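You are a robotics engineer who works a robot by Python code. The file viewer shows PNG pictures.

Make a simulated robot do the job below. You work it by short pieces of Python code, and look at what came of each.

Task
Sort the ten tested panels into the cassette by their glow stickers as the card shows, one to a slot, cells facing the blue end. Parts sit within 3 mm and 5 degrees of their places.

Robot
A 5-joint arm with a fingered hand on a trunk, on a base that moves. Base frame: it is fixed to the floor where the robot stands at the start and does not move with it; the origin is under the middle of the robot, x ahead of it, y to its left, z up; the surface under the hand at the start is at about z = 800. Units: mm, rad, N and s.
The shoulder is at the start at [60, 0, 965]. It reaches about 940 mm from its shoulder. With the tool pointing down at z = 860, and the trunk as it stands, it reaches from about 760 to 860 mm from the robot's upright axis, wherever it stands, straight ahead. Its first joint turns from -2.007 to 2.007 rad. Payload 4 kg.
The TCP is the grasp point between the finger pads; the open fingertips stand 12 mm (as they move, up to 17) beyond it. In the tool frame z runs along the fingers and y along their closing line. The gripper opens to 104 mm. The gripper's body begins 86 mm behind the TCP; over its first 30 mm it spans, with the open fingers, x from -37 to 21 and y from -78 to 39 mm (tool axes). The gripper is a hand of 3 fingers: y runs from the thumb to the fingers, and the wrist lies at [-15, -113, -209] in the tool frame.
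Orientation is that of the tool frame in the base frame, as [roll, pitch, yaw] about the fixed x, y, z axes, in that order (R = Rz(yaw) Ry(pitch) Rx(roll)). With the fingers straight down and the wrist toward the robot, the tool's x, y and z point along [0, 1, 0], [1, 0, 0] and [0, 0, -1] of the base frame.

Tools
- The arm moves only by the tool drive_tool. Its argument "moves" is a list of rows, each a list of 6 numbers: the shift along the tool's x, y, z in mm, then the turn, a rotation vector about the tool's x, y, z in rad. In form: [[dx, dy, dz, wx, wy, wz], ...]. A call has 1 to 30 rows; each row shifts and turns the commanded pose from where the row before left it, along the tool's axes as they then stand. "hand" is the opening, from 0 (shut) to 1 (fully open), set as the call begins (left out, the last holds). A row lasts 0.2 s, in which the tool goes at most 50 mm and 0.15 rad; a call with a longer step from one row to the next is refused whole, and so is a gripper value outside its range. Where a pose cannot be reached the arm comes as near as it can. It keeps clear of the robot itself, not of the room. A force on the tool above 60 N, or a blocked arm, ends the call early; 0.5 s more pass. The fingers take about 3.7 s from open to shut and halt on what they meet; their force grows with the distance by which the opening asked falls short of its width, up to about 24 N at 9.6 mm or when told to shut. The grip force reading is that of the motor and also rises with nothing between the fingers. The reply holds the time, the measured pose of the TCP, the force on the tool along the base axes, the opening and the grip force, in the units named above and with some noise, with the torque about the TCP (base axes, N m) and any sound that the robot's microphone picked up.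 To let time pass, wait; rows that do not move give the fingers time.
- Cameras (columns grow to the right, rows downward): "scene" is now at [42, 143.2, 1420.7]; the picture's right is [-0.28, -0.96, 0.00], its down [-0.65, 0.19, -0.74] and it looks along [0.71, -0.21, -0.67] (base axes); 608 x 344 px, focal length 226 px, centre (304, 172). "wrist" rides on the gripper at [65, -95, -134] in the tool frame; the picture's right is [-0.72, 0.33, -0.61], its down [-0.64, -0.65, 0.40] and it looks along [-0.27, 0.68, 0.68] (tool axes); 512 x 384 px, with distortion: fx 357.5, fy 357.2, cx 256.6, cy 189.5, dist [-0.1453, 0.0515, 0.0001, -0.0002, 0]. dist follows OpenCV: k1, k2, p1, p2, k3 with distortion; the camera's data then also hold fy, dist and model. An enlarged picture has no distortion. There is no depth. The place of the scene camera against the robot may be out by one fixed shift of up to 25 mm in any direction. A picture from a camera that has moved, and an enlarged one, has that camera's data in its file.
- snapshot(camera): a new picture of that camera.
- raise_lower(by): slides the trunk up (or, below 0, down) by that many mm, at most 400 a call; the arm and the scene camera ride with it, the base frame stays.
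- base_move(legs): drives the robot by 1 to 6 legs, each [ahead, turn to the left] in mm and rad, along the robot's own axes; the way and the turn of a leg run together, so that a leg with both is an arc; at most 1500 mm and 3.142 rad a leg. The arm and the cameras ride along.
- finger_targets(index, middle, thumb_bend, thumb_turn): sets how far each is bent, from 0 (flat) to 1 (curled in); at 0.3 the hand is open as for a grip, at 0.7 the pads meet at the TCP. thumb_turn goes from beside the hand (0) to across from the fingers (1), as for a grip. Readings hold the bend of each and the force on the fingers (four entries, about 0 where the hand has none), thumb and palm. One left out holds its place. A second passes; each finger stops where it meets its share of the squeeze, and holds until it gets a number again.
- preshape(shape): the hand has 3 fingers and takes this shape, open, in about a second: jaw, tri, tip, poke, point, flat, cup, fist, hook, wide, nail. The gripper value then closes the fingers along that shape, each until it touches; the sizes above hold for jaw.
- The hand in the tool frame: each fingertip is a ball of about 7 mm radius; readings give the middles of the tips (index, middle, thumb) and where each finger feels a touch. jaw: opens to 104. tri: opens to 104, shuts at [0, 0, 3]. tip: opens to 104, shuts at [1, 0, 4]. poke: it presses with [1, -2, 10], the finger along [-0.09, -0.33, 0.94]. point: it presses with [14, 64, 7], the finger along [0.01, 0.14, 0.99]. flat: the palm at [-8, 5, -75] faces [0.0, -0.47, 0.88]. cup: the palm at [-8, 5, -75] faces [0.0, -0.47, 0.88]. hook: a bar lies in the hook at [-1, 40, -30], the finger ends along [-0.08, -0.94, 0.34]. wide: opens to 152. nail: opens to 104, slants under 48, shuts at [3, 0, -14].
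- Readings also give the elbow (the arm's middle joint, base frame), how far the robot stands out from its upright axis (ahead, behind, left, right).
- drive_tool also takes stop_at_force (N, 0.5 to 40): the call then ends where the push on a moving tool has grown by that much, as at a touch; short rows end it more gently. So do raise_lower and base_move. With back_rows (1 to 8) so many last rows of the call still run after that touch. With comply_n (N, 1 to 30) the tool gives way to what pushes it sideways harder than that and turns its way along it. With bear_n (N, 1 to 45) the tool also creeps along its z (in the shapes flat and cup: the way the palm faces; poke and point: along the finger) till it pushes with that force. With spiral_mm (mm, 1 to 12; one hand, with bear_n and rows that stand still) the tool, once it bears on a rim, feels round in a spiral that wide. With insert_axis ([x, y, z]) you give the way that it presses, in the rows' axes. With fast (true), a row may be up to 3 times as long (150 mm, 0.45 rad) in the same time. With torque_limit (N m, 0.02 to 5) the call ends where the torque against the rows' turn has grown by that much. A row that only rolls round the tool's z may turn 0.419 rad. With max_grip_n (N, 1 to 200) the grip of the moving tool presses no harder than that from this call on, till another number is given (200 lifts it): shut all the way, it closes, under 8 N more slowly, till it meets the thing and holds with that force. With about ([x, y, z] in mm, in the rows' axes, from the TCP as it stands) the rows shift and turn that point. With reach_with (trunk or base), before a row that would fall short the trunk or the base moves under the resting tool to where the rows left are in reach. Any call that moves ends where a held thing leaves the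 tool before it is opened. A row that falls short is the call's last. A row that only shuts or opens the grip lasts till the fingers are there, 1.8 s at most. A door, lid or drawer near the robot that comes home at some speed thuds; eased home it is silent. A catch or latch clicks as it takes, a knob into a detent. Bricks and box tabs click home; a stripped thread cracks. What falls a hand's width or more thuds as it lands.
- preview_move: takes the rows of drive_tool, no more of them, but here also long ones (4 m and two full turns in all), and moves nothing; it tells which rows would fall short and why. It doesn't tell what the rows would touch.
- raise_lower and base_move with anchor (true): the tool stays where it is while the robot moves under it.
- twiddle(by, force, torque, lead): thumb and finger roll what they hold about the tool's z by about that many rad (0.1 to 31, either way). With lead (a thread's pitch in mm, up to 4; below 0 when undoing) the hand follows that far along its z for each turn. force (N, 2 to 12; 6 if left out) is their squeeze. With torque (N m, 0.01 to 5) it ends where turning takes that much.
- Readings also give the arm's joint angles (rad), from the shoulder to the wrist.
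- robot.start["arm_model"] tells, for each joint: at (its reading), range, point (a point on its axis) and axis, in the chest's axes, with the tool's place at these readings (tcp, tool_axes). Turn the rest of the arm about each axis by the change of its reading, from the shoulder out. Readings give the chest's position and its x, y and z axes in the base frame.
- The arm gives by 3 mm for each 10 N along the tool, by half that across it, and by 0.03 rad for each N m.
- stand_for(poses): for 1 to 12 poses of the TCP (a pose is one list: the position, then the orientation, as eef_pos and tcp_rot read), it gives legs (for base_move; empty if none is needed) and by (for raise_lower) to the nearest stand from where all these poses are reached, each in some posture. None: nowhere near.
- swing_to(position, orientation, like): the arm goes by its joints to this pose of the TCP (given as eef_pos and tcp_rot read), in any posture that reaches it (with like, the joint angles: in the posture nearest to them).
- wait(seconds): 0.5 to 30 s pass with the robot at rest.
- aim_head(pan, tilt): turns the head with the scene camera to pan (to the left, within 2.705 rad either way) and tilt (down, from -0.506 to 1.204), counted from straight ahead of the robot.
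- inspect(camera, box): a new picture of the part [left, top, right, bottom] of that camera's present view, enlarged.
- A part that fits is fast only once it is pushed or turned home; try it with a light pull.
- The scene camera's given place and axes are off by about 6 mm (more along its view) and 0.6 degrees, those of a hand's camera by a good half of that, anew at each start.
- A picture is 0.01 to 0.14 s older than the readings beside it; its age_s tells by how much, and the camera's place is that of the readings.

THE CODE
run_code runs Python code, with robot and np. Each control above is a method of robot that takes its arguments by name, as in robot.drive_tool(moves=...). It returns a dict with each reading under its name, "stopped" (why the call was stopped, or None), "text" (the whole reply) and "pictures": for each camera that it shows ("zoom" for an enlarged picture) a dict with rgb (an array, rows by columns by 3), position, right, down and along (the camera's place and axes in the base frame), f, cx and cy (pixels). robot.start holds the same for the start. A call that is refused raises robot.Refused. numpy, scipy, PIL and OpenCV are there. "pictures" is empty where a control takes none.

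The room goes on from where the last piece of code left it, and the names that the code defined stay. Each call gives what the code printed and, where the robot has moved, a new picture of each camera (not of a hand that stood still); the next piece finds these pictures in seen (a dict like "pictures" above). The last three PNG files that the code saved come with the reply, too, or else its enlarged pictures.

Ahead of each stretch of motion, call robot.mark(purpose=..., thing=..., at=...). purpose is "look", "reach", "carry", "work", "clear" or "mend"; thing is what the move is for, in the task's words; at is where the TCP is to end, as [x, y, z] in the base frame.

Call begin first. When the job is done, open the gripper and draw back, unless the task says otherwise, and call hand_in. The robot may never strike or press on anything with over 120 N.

Request:
begin()

```text
The code runs in /workdir/runs/start0.
clock: 0.0
eef_pos: [563.1, 20.3, 1019.1]
tcp_rot: [-3.141, -0.005, 1.574]
force: [0.3, 0.9, 0.0]
torque: [-0.02, 0.0, 0.04]
opening: 103.5
gripper_force: 0.0
shape: jaw
bend: [0.3, 0.3, 0.3, 0.97]
finger forces: [0.0, 0.1, 0.0, 0.0, 0.0, 0.0]
fingertips: [[6.2, 57.8, 3.4], [-11.0, 58.9, 3.5], [0.4, -59.0, 2.4]]
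joint angles: [-0.01, 0.014, 0.0, 1.874, 0.0, 0.607, 0.009]
elbow: [104.2, 1.8, 1305.4]
trunk travel left (down, up): [-478.0, 512.0]
robot x, y, heading: [0.7, 1.2, -0.002]
stands out: [640.0, 286.0, 326.0, 326.0]
chest position: [-0.2, -1.0, 965.0]
chest axes: [[1.0, 0.0, 0.0], [0.0, 1.0, -0.0001], [0.0, 0.0001, 1.0]]
head pan, tilt: [-0.284, 0.738]
at 0 s; pictures: scene, wrist
```

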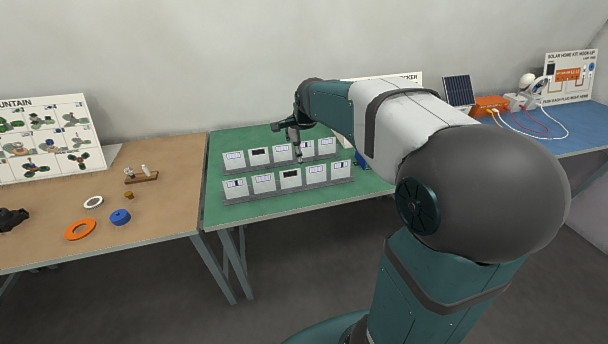

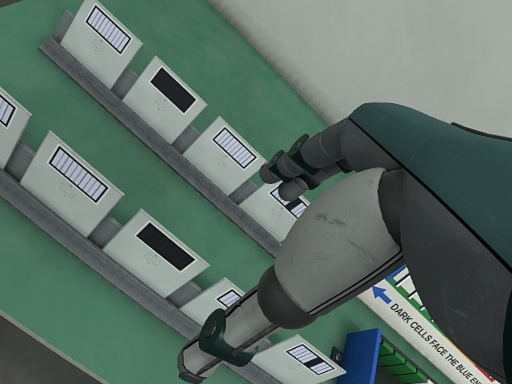

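```python
print(robot.start.keys())
print(robot.start['arm_model'])
for k,v in robot.start['pictures'].items():
    print(k,{a:b for a,b in v.items() if a!='rgb'})
from PIL import Image
r=robot.inspect(camera='scene',box=[210,125,370,215])
print(r['text'])
print({a:b for a,b in r['pictures']['zoom'].items() if a!='rgb'}, r['pictures']['zoom']['rgb'].shape)
r=robot.inspect(camera='scene',box=[320,55,480,185])
r=robot.inspect(camera='wrist',box=[312,234,512,384])
```

```text
dict_keys(['stopped', 'text', 'clock', 'eef_pos', 'tcp_rot', 'force', 'torque', 'opening', 'gripper_force', 'shape', 'bend', 'finger forces', 'fingertips', 'joint angles', 'elbow', 'trunk travel left (down, up)', 'robot x, y, heading', 'stands out', 'chest position', 'chest axes', 'head pan, tilt', 'pictures', 'arm_model'])
{'at': [-0.00977, 0.01361, 0.0, 1.87501, 0.0, 0.60737, 0.00803], 'range': [[-1.95477, 1.95477], [-0.31416, 2.70526], [0.0, 0.0], [0.03491, 2.56563], [0.0, 0.0], [-2.00713, 2.00713], [-3.00197, 3.00197]], 'point': [[60.0, -0.1, -99.9], [60.0, -0.1, 0.1], [61.4, -0.1, 101.9], [102.0, 0.3, 338.9], [221.4, 1.5, 338.9], [450.5, 3.7, 263.6], [492.6, 4.1, 207.7]], 'axis': [[0.0, 0.0001, -1.0], [-0.0098, 1.0, 0.0001], [0.0, 0.0, 0.0], [-0.0098, 1.0, 0.0001], [0.0, 0.0, 0.0], [-0.0098, 1.0, 0.0001], [0.6017, 0.006, -0.7987]], 'slides': [False, False, False, False, False, False, False], 'tcp': [563.9, 20.2, 54.4], 'tool_axes': [[-0.0034, 1.0, 0.0049], [1.0, 0.0034, -0.0001], [-0.0001, 0.0049, -1.0]]}
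scene {'position': array([  42. ,  143.2, 1420.7]), 'right': array([-2.801e-01, -9.600e-01,  1.000e-04]), 'down': array([-0.6456,  0.1883, -0.7401]), 'along': array([ 0.7105, -0.2074, -0.6725]), 'f': 225.7, 'cx': 304.0, 'cy': 172.0, 'age_s': 0.103}
wrist {'position': array([ 468.1,   85.1, 1153.7]), 'right': array([ 0.3281, -0.7215,  0.6097]), 'down': array([-0.6513, -0.6403, -0.4073]), 'along': array([ 0.6842, -0.2635, -0.68  ]), 'f': 357.5, 'cx': 256.6, 'cy': 189.5, 'fy': 357.2, 'dist': array([-1.453e-01,  5.150e-02,  1.000e-04, -2.000e-04,  0.000e+00]), 'model': 'radial', 'age_s': 0.101}
3.80 times; it has an f, cx and cy of its own
{'position': array([  42. ,  143.2, 1420.7]), 'right': array([-2.801e-01, -9.600e-01,  1.000e-04]), 'down': array([-0.6456,  0.1883, -0.7401]), 'along': array([ 0.7105, -0.2074, -0.6725]), 'f': 857.6, 'cx': 357.2, 'cy': 179.6, 'age_s': 0.103} (344, 608, 3)
at 0 s; pictures: 002_zoom.png, 003_zoom.png, 004_zoom.png
```

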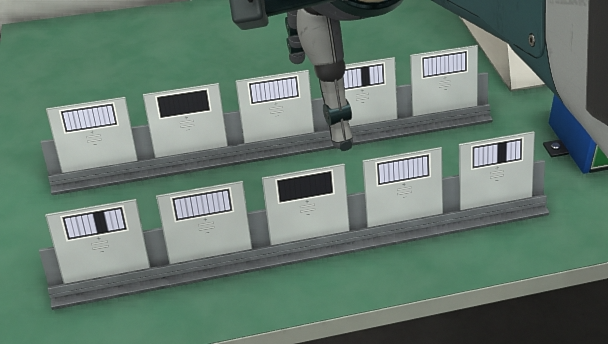

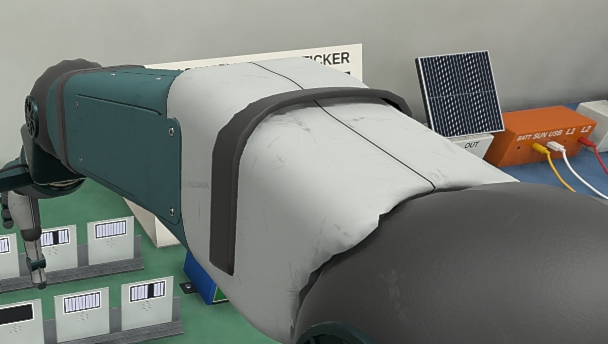

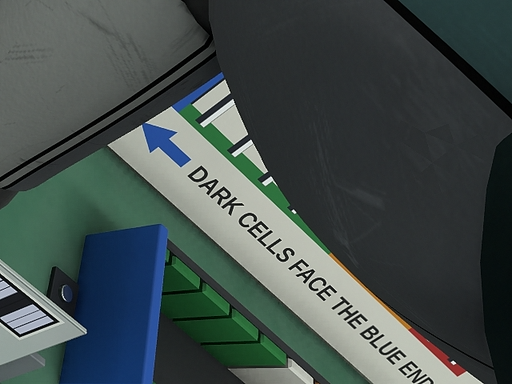

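```python
import cv2
from scipy.spatial.transform import Rotation as Rot
def ray(p,u,v):
    if 'dist' in p and p.get('dist') is not None:
        K=np.array([[p['f'],0,p['cx']],[0,p.get('fy',p['f']),p['cy']],[0,0,1]])
        x,y=cv2.undistortPoints(np.array([[[u,v]]],float),K,np.array(p['dist'],float))[0,0]
    else:
        x=(u-p['cx'])/p['f'];y=(v-p['cy'])/p['f']
    d=np.array(p['right'])*x+np.array(p['down'])*y+np.array(p['along'])
    return np.array(p['position'],float),d/np.linalg.norm(d)
def onz(p,u,v,z):
    o,d=ray(p,u,v);return o+d*(z-o[2])/d[2]
def proj(p,X):
    X=np.atleast_2d(X)-p['position']
    x=X@p['right']/(X@p['along']);y=X@p['down']/(X@p['along'])
    if 'dist' in p and p.get('dist') is not None:
        k1,k2,p1,p2,k3=p['dist'];r2=x*x+y*y;s=1+k1*r2+k2*r2*r2+k3*r2**3
        x,y=x*s+2*p1*x*y+p2*(r2+2*x*x),y*s+p1*(r2+2*y*y)+2*p2*x*y
    return np.c_[x*p['f']+p['cx'],y*p.get('fy',p['f'])+p['cy']]
def tri(obs):
    A=np.zeros((3,3));b=np.zeros(3)
    rs=[ray(*o) for o in obs]
    for o,d in rs:
        M=np.eye(3)-np.outer(d,d);A+=M;b+=M@o
    X=np.linalg.solve(A,b)
    return X,[round(float(np.linalg.norm(np.cross(X-o,d))),1) for o,d in rs]
def zoom(cam,box,name=None,s=2):
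    p=robot.inspect(camera=cam,box=[int(b) for b in box])['pictures']['zoom']
    if name: save(p,name,s)
    return p
def save(p,name,s=2):
    im=Image.fromarray(p['rgb'] if isinstance(p,dict) else p)
    im.resize((int(im.width*s),int(im.height*s)),Image.BICUBIC).save(name)
np.set_printoptions(precision=3,suppress=True,linewidth=150)
S0=robot.start['pictures']['scene'];W0=robot.start['pictures']['wrist']
zA=zoom('scene',[212,147,314,205],'a.png')
zB=zoom('scene',[275,132,377,190],'b.png')
zC=zoom('wrist',[0,0,256,192],'c.png')
```

```text
at 0 s; pictures: a.png, b.png, c.png
```

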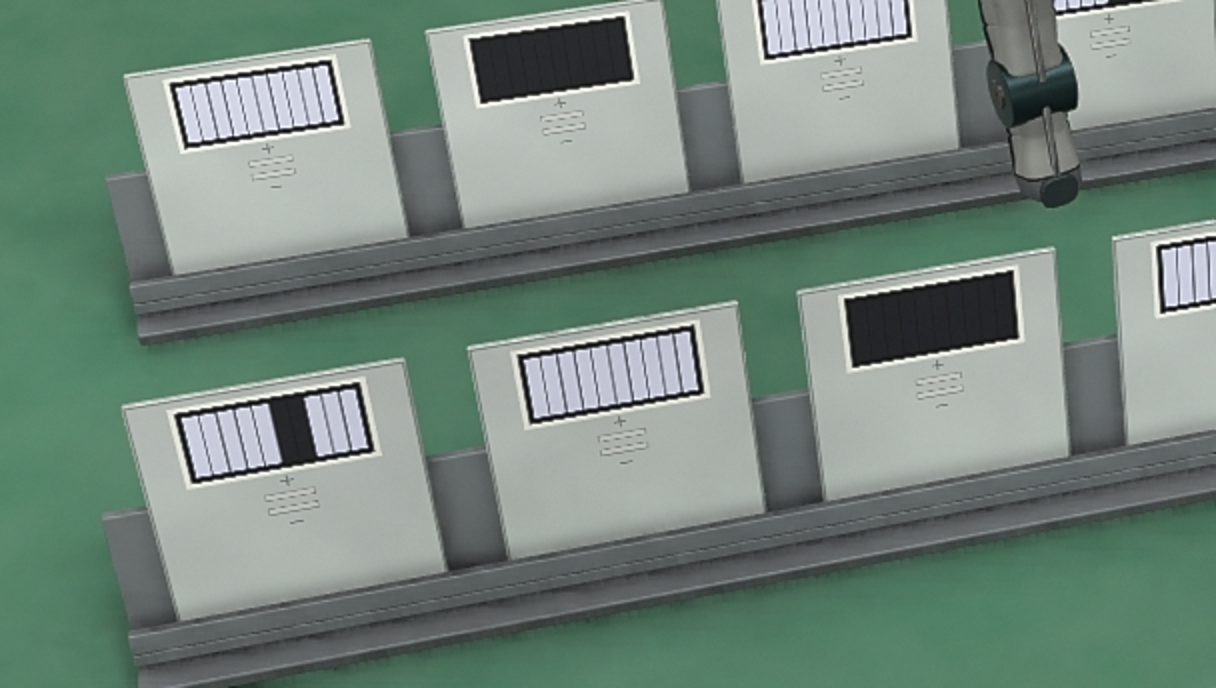

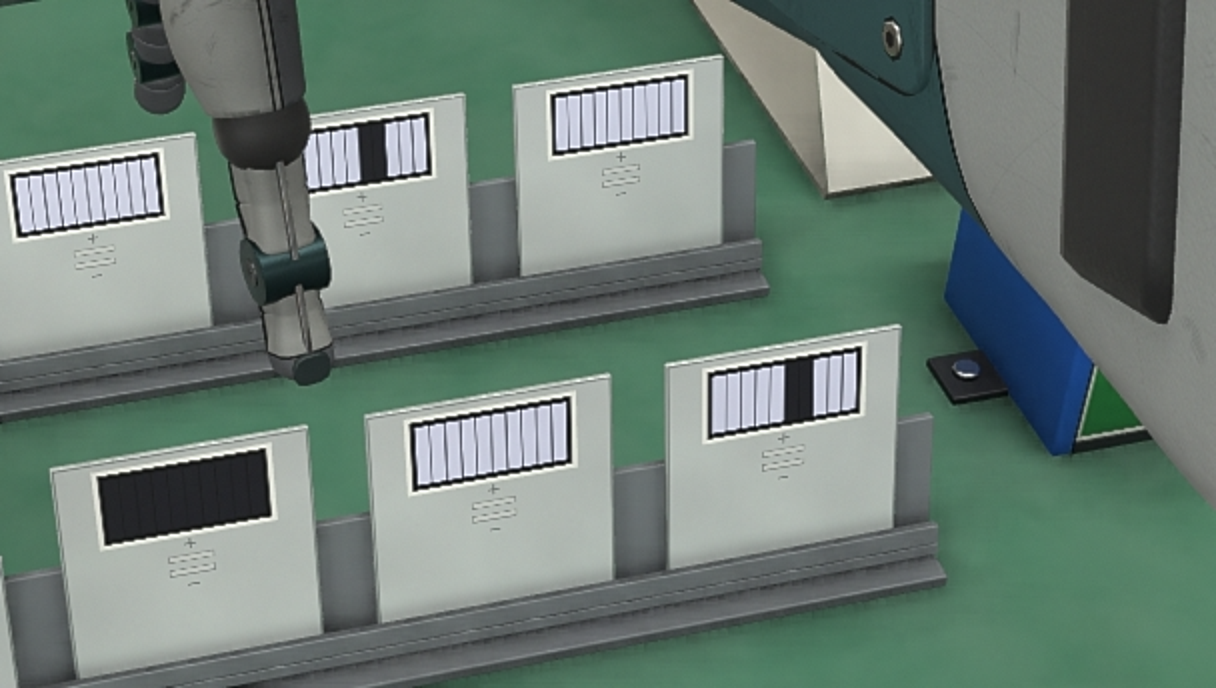

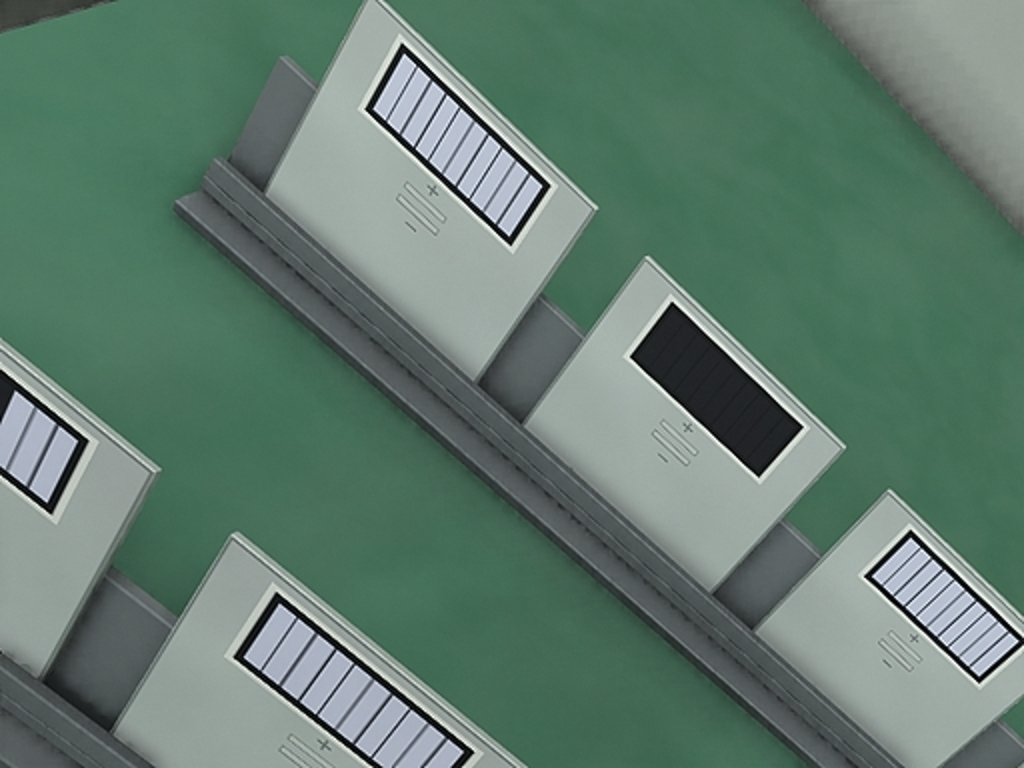

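```python
def h(p,u,v,s=2): return (p,(u+.5)/s-.5,(v+.5)/s-.5)
pairs={'B1TR':((371,41),(597,208)),'B2TL':((427,32),(647,257)),'F1TR':((405,360),(159,470)),'F2TL':((468,348),(234,534)),
'rackB back TL':((107,178),(284,57)),'rackB lip':((130,284),(218,159)),'rackB base':((138,337),(175,203)),'rackB basebot':((140,345),(175,213)),
'B1st TL':((170,83),(402,43)),'B1st TR':((334,60),(550,186)),'B1st BL':((184,149),(366,109)),'B1st BR':((344,123),(513,246)),
'F2st TL':((517,354),(277,593)),'F2st BL':((529,425),(237,657))}
for k,(a,b) in pairs.items():
    print(k,*tri([h(zA,*a),h(zC,*b)]))
for k,a in {'blue front bottom':(1055,454),'blue back bottom':(946,298),'F base R':(945,584),'B base R':(768,295),'card':(826,196)}.items():
    print(k,onz(*h(zB,*a),800))
for a in [(204,229),(395,190),(210,131),(197,231)]: print(onz(S0,*a,800))
```

```text
B1TR [768.506 172.267 904.519] [0.6, 0.6]
B2TL [766.07  154.444 906.022] [0.7, 0.7]
F1TR [624.25  177.284 897.831] [0.6, 0.6]
F2TL [622.656 159.431 899.059] [0.4, 0.4]
rackB back TL [772.91  263.043 864.668] [1.0, 1.0]
rackB lip [757.408 263.728 832.121] [1.0, 1.0]
rackB base [744.893 264.367 819.821] [0.9, 0.9]
rackB basebot [746.344 264.722 814.836] [1.1, 1.1]
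B1st TL [774.127 236.021 896.489] [1.2, 1.2]
B1st TR [766.168 184.636 901.088] [0.7, 0.7]
B1st BL [770.177 237.1   873.177] [0.9, 0.9]
B1st BR [765.491 186.028 876.208] [0.8, 0.8]
F2st TL [619.994 146.501 895.718] [0.5, 0.5]
F2st BL [616.706 147.222 870.521] [0.6, 0.6]
blue front bottom [ 639.259 -287.455  800.   ]
blue back bottom [ 729.358 -289.252  800.   ]
F base R [ 591.181 -222.504  800.   ]
B base R [ 749.549 -226.416  800.   ]
card [ 800.638 -272.349  800.   ]
[527.001 334.943 800.   ]
[ 505.374 -348.488  800.   ]
[1131.414  325.704  800.   ]
[525.452 356.026 800.   ]
at 0 s; pictures: none, as the robot has not moved
```

```python
import time
zH=zoom('scene',[240,105,350,168],'a.png')
zW=zoom('wrist',[150,110,510,380],'b.png')
zX=zoom('wrist',[320,300,432,384],'c.png')
for t in robot.start['fingertips']:
    R0=Rot.from_euler('xyz',robot.start['tcp_rot']).as_matrix()
    X=R0@np.array(t)+robot.start['eef_pos']
    print(proj(zH,X)*2,proj(zW,X)*2)
print([m for m in dir(robot) if not m.startswith('_')])
```

```text
[[530.896 397.62 ]] [[330.473 196.955]]
[[588.003 386.431]] [[383.276 241.369]]
[[660.079 643.104]] [[122.247 730.294]]
['Refused', 'start']
at 0 s; pictures: a.png, b.png, c.png
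```

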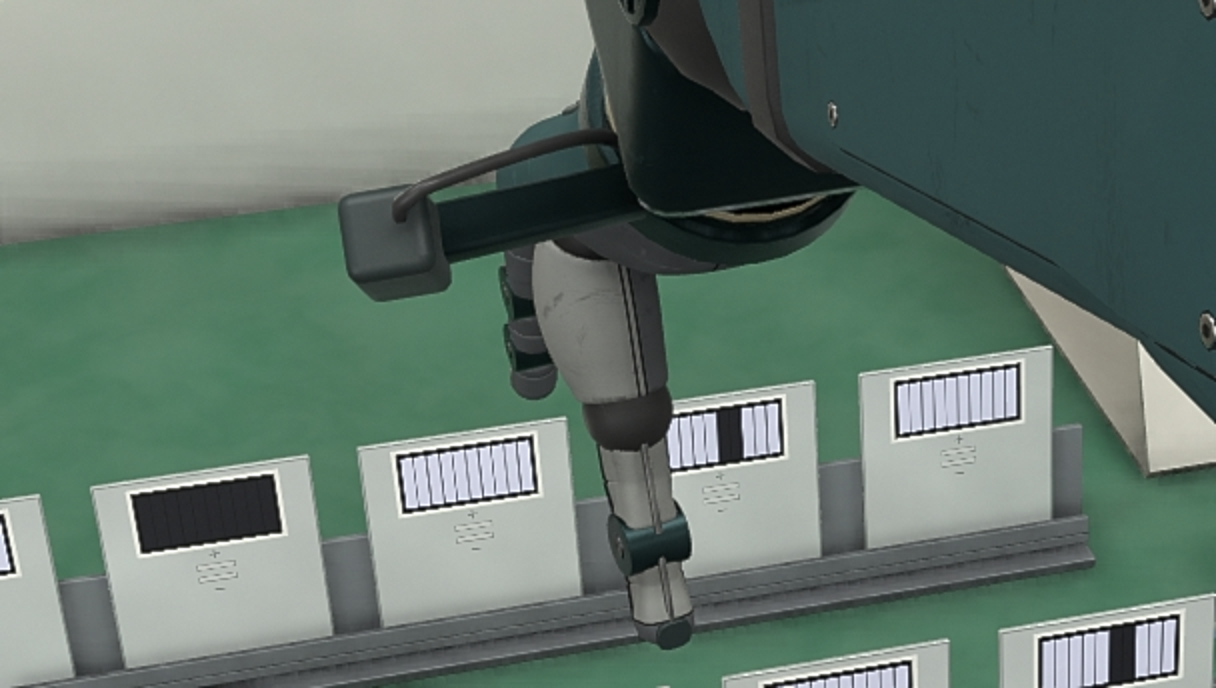

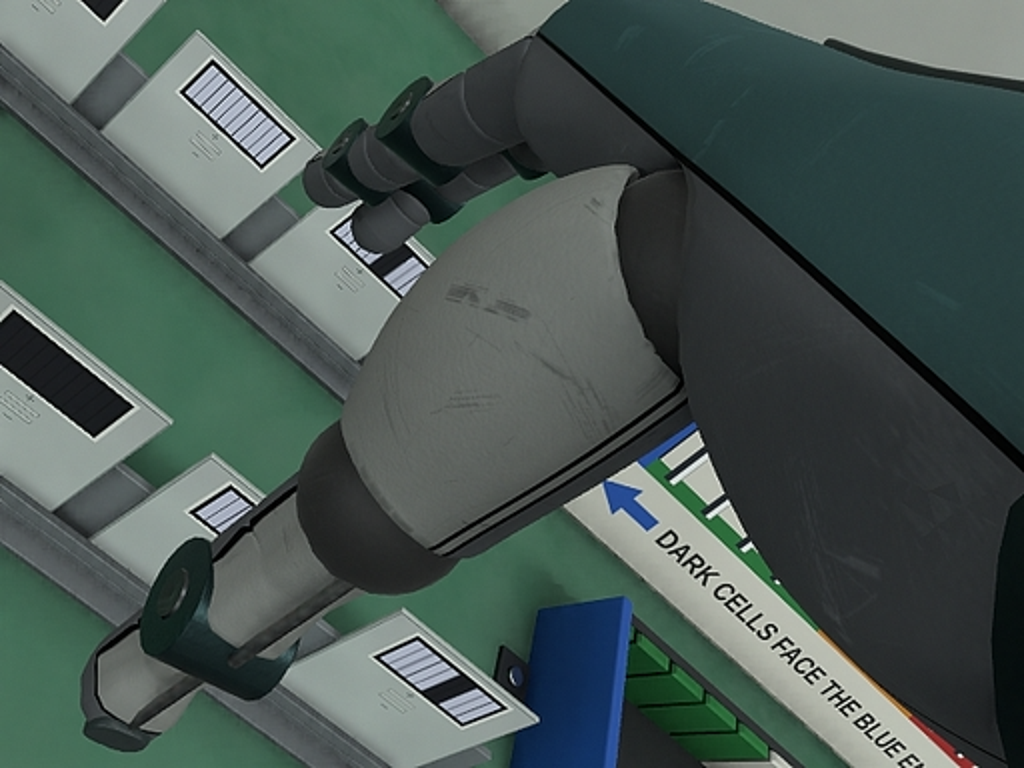

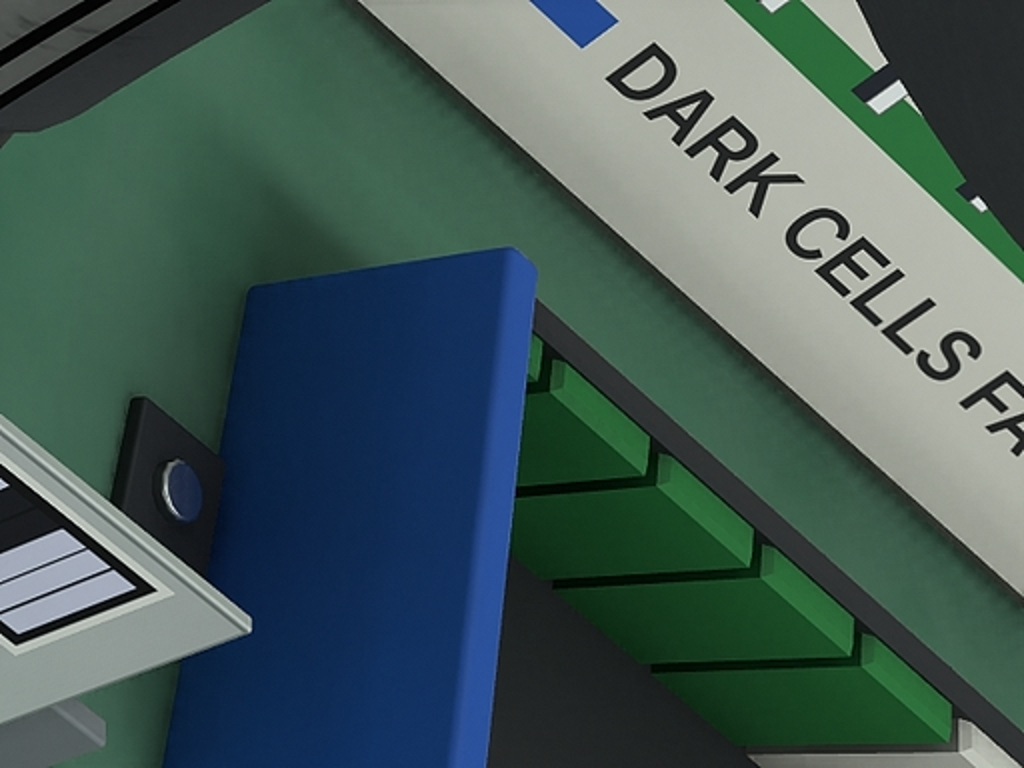

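```python
P0=np.array(robot.start['eef_pos'])
for k,(a,b) in {'IP':((620,545),(170,590)),'MCP':((627,408),(385,505)),'idx':((533,380),(333,180)),'DIP':((512,350),(342,150)),'PIP':((507,288),(402,108))}.items():
    X,e=tri([h(zH,*a),h(zW,*b)]);print(k,R0.T@(X-P0),e)
print(tri([h(zB,946,298),h(zX,248,290)]),tri([h(zB,965,368),h(zX,183,490)]),tri([h(zB,900,326),h(zX,250,631)]))
print(onz(*h(zX,248,290),800))
for a in [(553,585),(652,670),(745,748)]: print(onz(*h(zX,*a),805))
for z in (850,860):
  for a in [(548,358),(655,450),(760,543),(860,632),(957,718)]: print(onz(*h(zX,*a),z))
AM=robot.start['arm_model']
JI=[0,1,3,5,6]
def fk(q,cp,cR,links=False):
    # q: 5 angles ; cR columns = chest axes
    R=np.eye(3);t=np.zeros(3);pts=[]
    for qi,j in zip(q,JI):
        ax=np.array(AM['axis'][j]);ax/=np.linalg.norm(ax);p=np.array(AM['point'][j])
        pts.append(cR@(R@p+t)+cp)
        Rj=Rot.from_rotvec(ax*(qi-AM['at'][j])).as_matrix()
        t=R@(p-Rj@p)+t;R=R@Rj
    P=cR@(R@np.array(AM['tcp'])+t)+cp; Rt=cR@R@np.array(AM['tool_axes']).T
    return (P,Rt,pts) if links else (P,Rt)
a_tool=np.array(AM['tool_axes'])@np.array(AM['axis'][6]);a_tool/=np.linalg.norm(a_tool)
print(a_tool,np.degrees(np.arctan2(a_tool[1],a_tool[2])))
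print('wrist in tool',np.array(AM['tool_axes'])@(np.array(AM['point'][5])-AM['tcp']))
zoom('scene',[180,180,608,344],'a.png')
```

```text
IP [  9.651 -46.299 -19.454] [3.0, 3.0]
MCP [  3.299 -35.071 -51.519] [2.7, 2.7]
idx [ 4.948 66.59   4.999] [2.0, 2.0]
DIP [ 13.045  56.134 -12.763] [2.6, 2.6]
PIP [ 10.744  65.455 -26.055] [3.0, 3.0]
(array([ 725.675, -286.384,  800.204]), [2.7, 2.7]) (array([ 679.862, -270.617,  807.603]), [2.2, 2.2]) (array([ 622.341, -206.758,  885.864]), [2.4, 2.4])
[ 723.18  -283.142  800.   ]
[ 711.36  -365.858  805.   ]
[ 710.441 -395.567  805.   ]
[ 709.881 -424.216  805.   ]
[ 715.077 -302.052  850.   ]
[ 714.695 -331.372  850.   ]
[ 713.845 -361.069  850.   ]
[ 712.939 -390.189  850.   ]
[ 712.091 -419.245  850.   ]
[ 706.944 -289.304  860.   ]
[ 706.575 -317.659  860.   ]
[ 705.754 -346.378  860.   ]
[ 704.877 -374.539  860.   ]
[ 704.057 -402.639  860.   ]
[0.    0.602 0.799] 36.99816223866141
wrist in tool [ -15.089 -113.477 -209.27 ]
at 0 s; pictures: a.png
```

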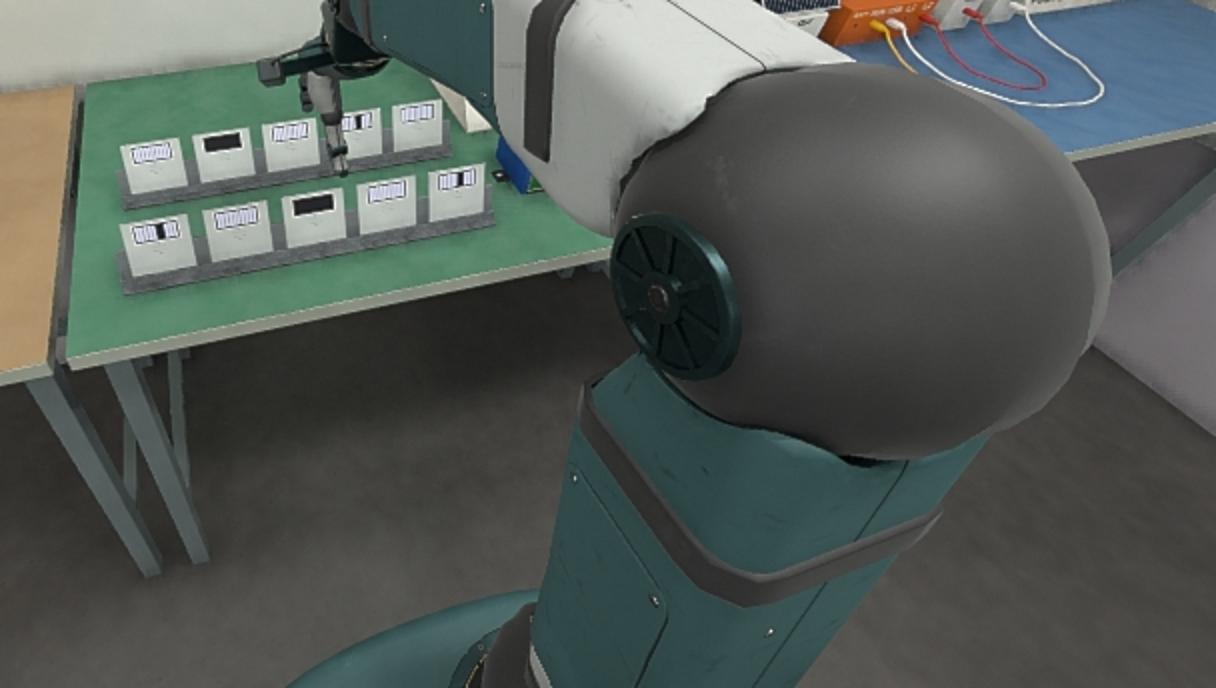

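```python
def mosaic(cam,box=None,z=5.0):
    Wd,Hd=(608,344) if cam=='scene' else (512,384)
    if box is None: box=[0,0,Wd,Hd]
    tw,th=int(round(Wd/z)),int(round(Hd/z))
    ov=0.95 if cam=='scene' else 0.8
    def st(a,b,t,M):
        if b-a<=t: return [int(np.clip((a+b-t)/2,0,M-t))]
        n=int(np.ceil((b-a-t)/(t*ov)))+1
        return [int(round(x)) for x in np.linspace(a,b-t,n)]
    ts=[zoom(cam,[x,y,x+tw,y+th]) for y in st(box[1],box[3],th,Hd) for x in st(box[0],box[2],tw,Wd)]
    F=(225.7 if cam=='scene' else 357.5)*z
    x0=min(-t['cx']/t['f'] for t in ts);x1=max((Wd-t['cx'])/t['f'] for t in ts)
    y0=min(-t['cy']/t['f'] for t in ts);y1=max((Hd-t['cy'])/t['f'] for t in ts)
    w,hh=int((x1-x0)*F),int((y1-y0)*F);cx,cy=-x0*F,-y0*F
    acc=np.zeros((hh,w,3),np.float32);ws=np.zeros((hh,w),np.float32)
    wt=np.minimum.outer(np.minimum(np.arange(Hd),np.arange(Hd)[::-1]),np.minimum(np.arange(Wd),np.arange(Wd)[::-1])).astype(np.float32).clip(0,20)
    for t in ts:
        s=F/t['f'];M=np.array([[s,0,cx-s*t['cx']],[0,s,cy-s*t['cy']]])
        a=cv2.warpAffine(wt,M,(w,hh));acc+=cv2.warpAffine(t['rgb'].astype(np.float32),M,(w,hh),borderMode=cv2.BORDER_REPLICATE)*a[...,None];ws+=a
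    out={k:np.mean([t[k] for t in ts],0) for k in('position','right','down','along')}
    out.update(rgb=(acc/np.maximum(ws,1e-6)[...,None]).clip(0,255).astype(np.uint8),f=F,cx=cx,cy=cy,cam=cam,spread=np.std([t['position'] for t in ts],0),n=len(ts))
    return out
t0=time.time()
V={}
V['s0']=mosaic('scene',[195,125,400,235],6);print(time.time()-t0,V['s0']['n'],V['s0']['spread'])
V['w0']=mosaic('wrist',[0,0,512,384],4);print(time.time()-t0,V['w0']['n'],V['w0']['spread'])
save(V['s0'],'a.png',1);save(V['w0'],'b.png',0.6)
r=robot.snapshot(camera='wrist');print(r.keys(),r['text'],r['pictures']['wrist']['position'])
```

```text
2.401567220687866 6 [0. 0. 0.]
13.694065809249878 25 [0. 0. 0.]
dict_keys(['stopped', 'text', 'taken', 'pictures']) taken [ 468.1   85.1 1153.7]
at 0 s; pictures: a.png, b.png
```

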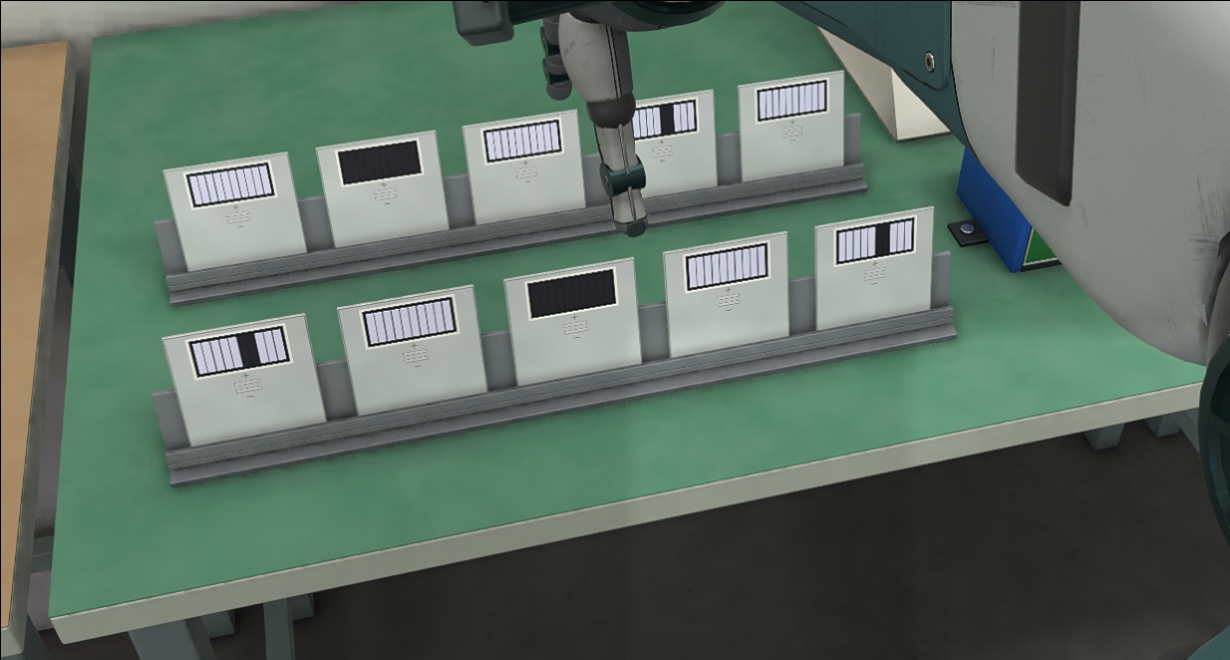

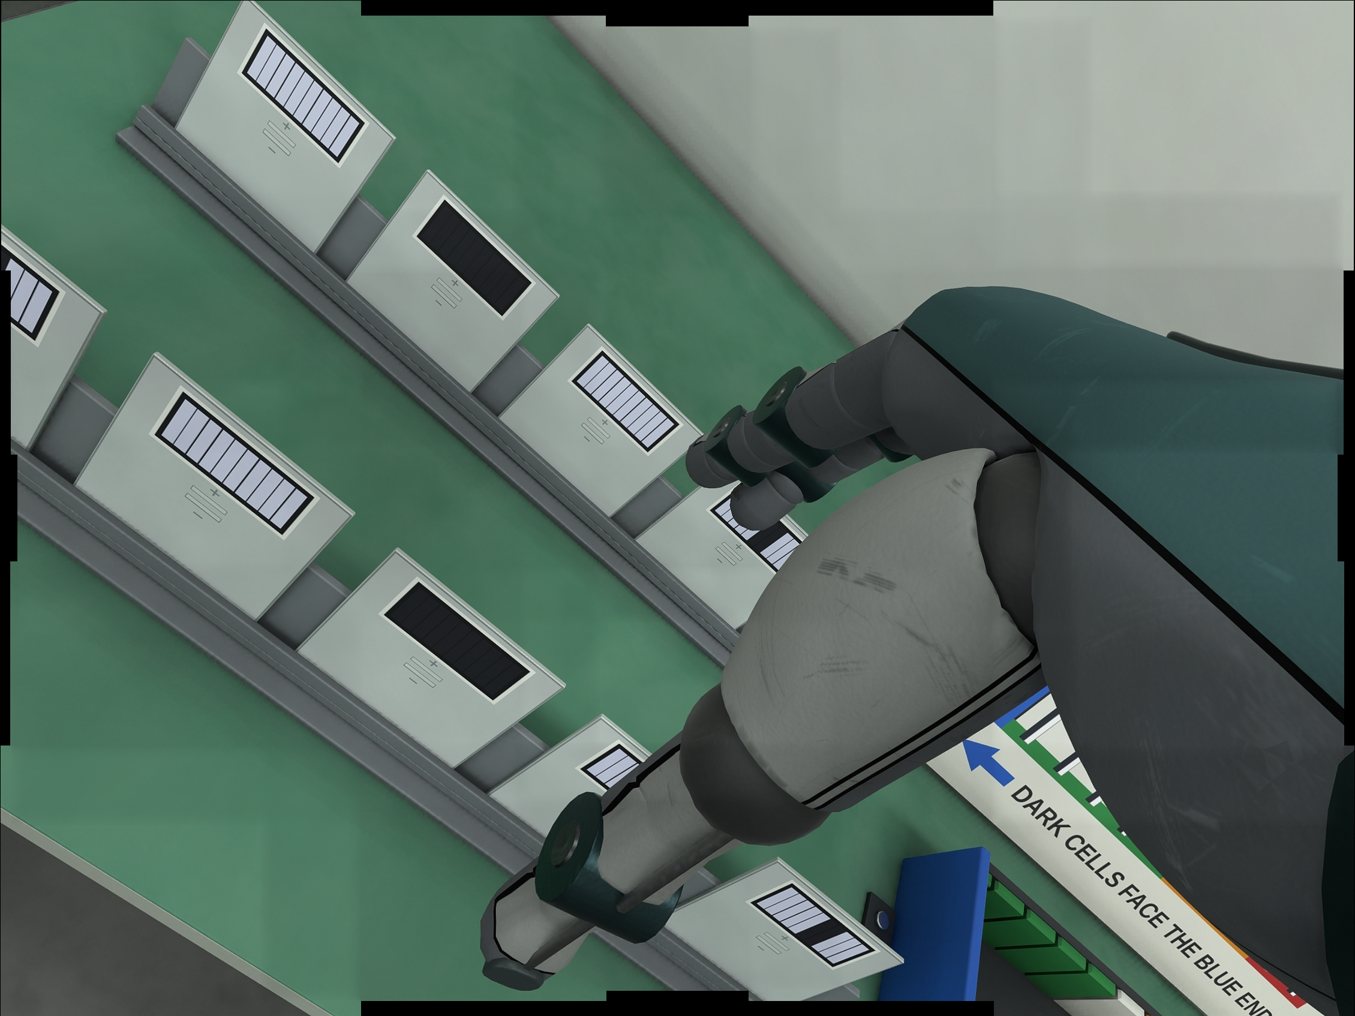

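```python
LOG=[]
def show(r,keys=('stopped','clock','eef_pos','tcp_rot','force','opening','gripper_force','bend','finger forces','fingertips','joint angles','robot x, y, heading','chest position')):
    global last
    last=r;LOG.append({k:v for k,v in r.items() if k!='pictures'})
    print('; '.join(f'{k}: {r.get(k)}' for k in keys))
    ex={k:v for k,v in r.items() if k not in robot.start}
    if ex: print('extra',ex)
robot.mark(purpose='reach',thing='the panels and the cassette',at=[686,-447,1019])
r=robot.base_move(legs=[[50,-0.62],[208,0]]);show(r);print(r['text'])
```

```text
stopped: None; clock: 3.6; eef_pos: [696.5, -439.2, 1019.3]; tcp_rot: [-3.141, -0.005, 0.968]; force: [0.7, -0.8, -0.1]; opening: 103.6; gripper_force: 0.0; bend: [0.3, 0.3, 0.3, 0.97]; finger forces: [0.0, 0.0, 0.0, 0.1, 0.0, 0.0]; fingertips: [[6.2, 57.8, 3.4], [-11.0, 58.9, 3.5], [0.4, -59.0, 2.4]]; joint angles: [-0.01, 0.014, 0.0, 1.874, 0.0, 0.607, 0.009]; robot x, y, heading: [224.2, -136.3, -0.605]; chest position: [221.3, -134.8, 964.8]
clock: 3.6
eef_pos: [696.5, -439.2, 1019.3]
tcp_rot: [-3.141, -0.005, 0.968]
force: [0.7, -0.8, -0.1]
torque: [0.0, 0.01, 0.0]
opening: 103.6
gripper_force: 0.0
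shape: jaw
bend: [0.3, 0.3, 0.3, 0.97]
finger forces: [0.0, 0.0, 0.0, 0.1, 0.0, 0.0]
fingertips: [[6.2, 57.8, 3.4], [-11.0, 58.9, 3.5], [0.4, -59.0, 2.4]]
joint angles: [-0.01, 0.014, 0.0, 1.874, 0.0, 0.607, 0.009]
elbow: [306.2, -193.8, 1304.7]
trunk travel left (down, up): [-478.0, 512.0]
robot x, y, heading: [224.2, -136.3, -0.605]
stands out: [640.0, 286.0, 326.0, 326.0]
chest position: [221.3, -134.8, 964.8]
chest axes: [[0.8226, -0.5686, -0.0002], [0.5686, 0.8226, -0.0001], [0.0002, -0.0001, 1.0]]
head pan, tilt: [-0.284, 0.738]
at 4 s; pictures: scene, wrist
```

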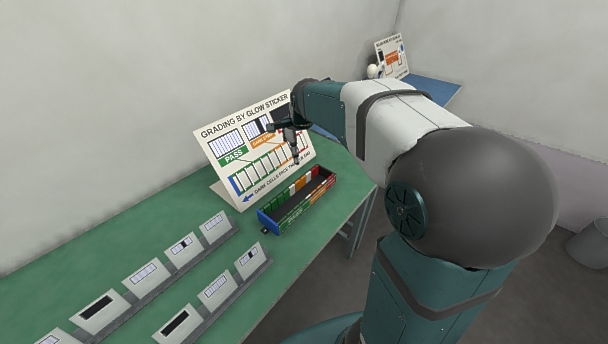

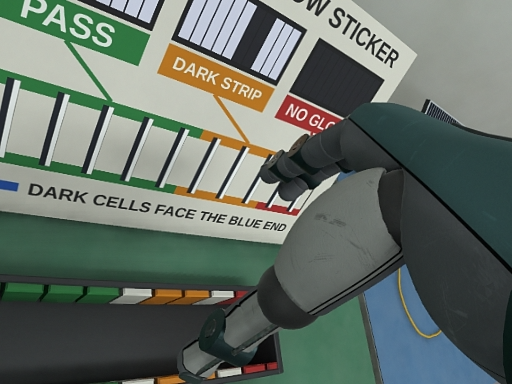

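```python
V['s0']['rd']=V['w0']['rd']={k:v for k,v in robot.start.items() if k!='pictures'}
def grab(name,cam,box=None,z=None):
    V[name]=mosaic(cam,box,z or (6 if cam=='scene' else 4));V[name]['rd']=LOG[-1];return V[name]
def crop(p,box,name,s=1):
    save(p['rgb'][box[1]:box[3],box[0]:box[2]],name,s)
grab('s1','scene',[20,80,350,344]);grab('w1','wrist')
print(V['s1']['rgb'].shape,V['w1']['rgb'].shape)
crop(V['s1'],[1000,0,1980,1000],'a.png',1.3);save(V['w1'],'b.png',0.6)
```

```text
(1584, 1980, 3) (1694, 2259, 3)
at 4 s; pictures: a.png, b.png
```

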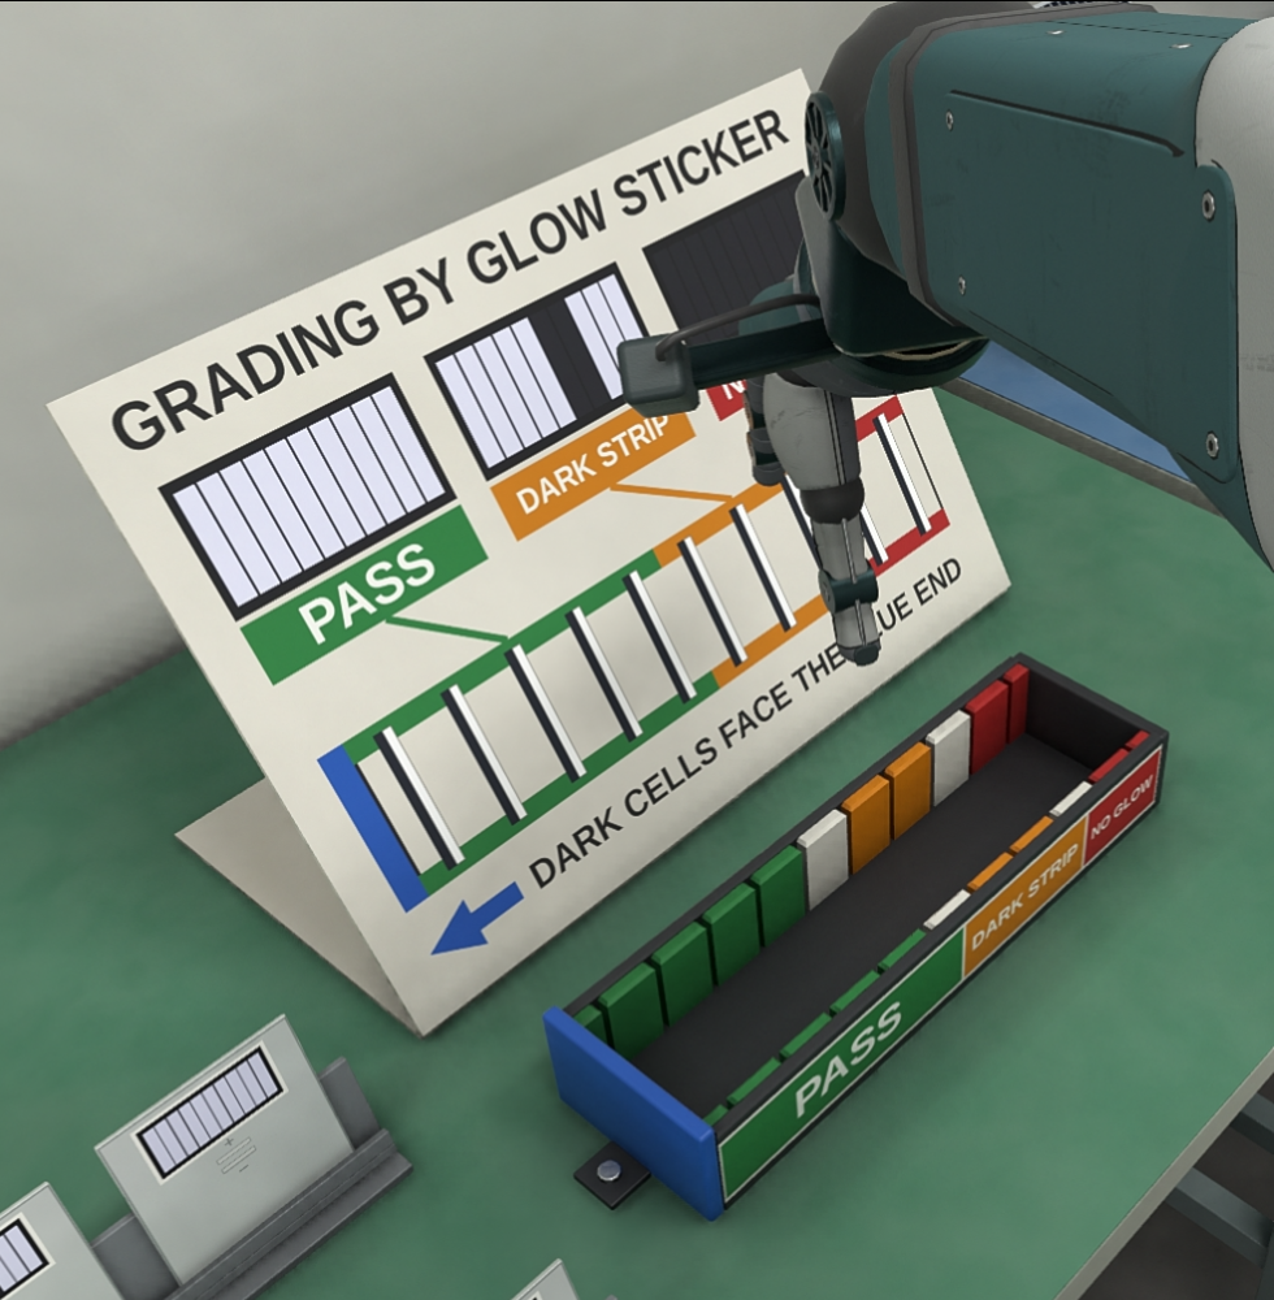

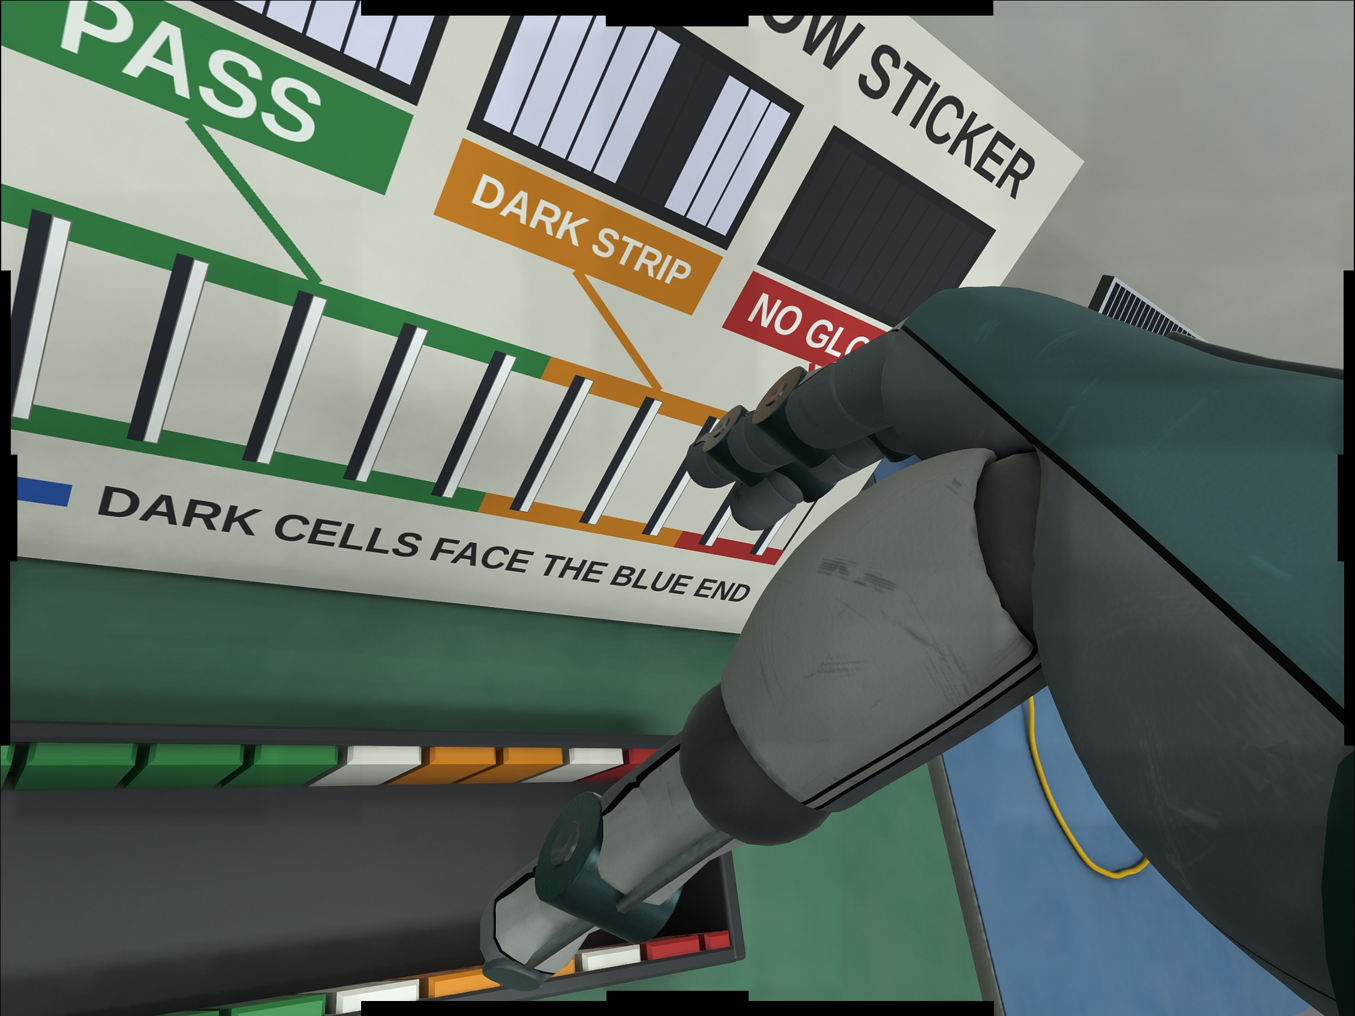

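```python
from scipy.ndimage import map_coordinates, gaussian_filter
def gray(p):
    if 'g' not in p: p['g']=gaussian_filter(p['rgb'].astype(np.float32).mean(2),0.8)
    return p['g']
def edge_pts(p,a,b,w=4,n=20,sign=0,m=0.1,thr=2):
    a=np.array(a,float);b=np.array(b,float);d=(b-a)/np.linalg.norm(b-a);nn=np.array([-d[1],d[0]])
    s=np.arange(-w,w+.01,.25);out=[]
    for t in np.linspace(m,1-m,n):
        c=a+(b-a)*t;q=c+s[:,None]*nn
        pr=np.mean([map_coordinates(gray(p),[q[:,1]+k*d[1],q[:,0]+k*d[0]],order=1) for k in(-1,0,1)],0)
        g=np.gradient(gaussian_filter(pr,2))*4;g=np.abs(g) if sign==0 else g*sign
        i=np.argmax(g)
        if 0<i<len(s)-1 and g[i]>thr:
            o=0.5*(g[i-1]-g[i+1])/(g[i-1]-2*g[i]+g[i+1]-1e-9);out.append(c+(s[i]+o*.25)*nn)
    return np.array(out)
def fitline(P):
    vx,vy,x,y=cv2.fitLine(P.astype(np.float32),cv2.DIST_WELSCH,1.0,0.01,0.001).ravel()
    return np.array([-vy,vx,vy*x-vx*y],float)
def refine_quad(p,Q,w=4,sign=0):
    for it in range(2):
        L=[fitline(edge_pts(p,Q[i],Q[(i+1)%4],w if it==0 else 2,sign=sign)) for i in range(4)]
        Q=np.array([(lambda c:c[:2]/c[2])(np.cross(L[i-1],L[i])) for i in range(4)])
    return Q
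def find_quads(p,thr=75):
    m=(gray(p)<thr).astype(np.uint8)
    cs,_=cv2.findContours(m,cv2.RETR_LIST,cv2.CHAIN_APPROX_NONE);out=[]
    for c in cs:
        A=cv2.contourArea(c,True)
        if -A<1200: continue
        hl=cv2.convexHull(c);ap=cv2.approxPolyDP(hl,0.03*cv2.arcLength(hl,True),True)
        if len(ap)==4 and -A/cv2.contourArea(hl)>0.85:
            Q=ap[:,0].astype(float)
            # order TL,TR,BR,BL using a plane x=700
            W=np.array([(lambda o,d:o+d*(900-o[0])/d[0])(*ray(p,*q)) for q in Q])
            iz=np.argsort(-W[:,2]);t=sorted(iz[:2],key=lambda i:-W[i,1]);b=sorted(iz[2:],key=lambda i:W[i,1])
            try: out.append(refine_quad(p,Q[t+b],3,-1))
            except Exception as e: pass
    return out
QD={}
for k in V:
    QD[k]=find_quads(V[k],95 if k[0]=='s' else 75)
    print(k,[(i,q.mean(0).round().tolist()) for i,q in enumerate(QD[k])])
crop(V['w1'],[0,1150,700,1694],'a.png',2)
crop(V['w1'],[600,1150,1300,1694],'b.png',2)
crop(V['s1'],[1400,480,1920,960],'c.png',2.5)
```

```text
s0 [(0, [239.0, 351.0]), (1, [409.0, 321.0]), (2, [572.0, 293.0]), (3, [727.0, 266.0]), (4, [875.0, 240.0]), (5, [230.0, 185.0]), (6, [379.0, 162.0]), (7, [522.0, 141.0]), (8, [792.0, 100.0])]
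w0 [(0, [1354.0, 1543.0]), (1, [760.0, 1070.0]), (2, [389.0, 774.0]), (3, [1042.0, 670.0]), (4, [789.0, 431.0]), (5, [504.0, 161.0])]
s1 [(0, [930.0, 1461.0]), (1, [457.0, 1366.0]), (2, [1174.0, 1239.0]), (3, [739.0, 1162.0]), (4, [1372.0, 1058.0]), (5, [970.0, 995.0]), (6, [1161.0, 855.0]), (7, [1787.0, 689.0]), (8, [1238.0, 380.0])]
w1 [(0, [1129.0, 847.0])]
at 4 s; pictures: a.png, b.png, c.png
```

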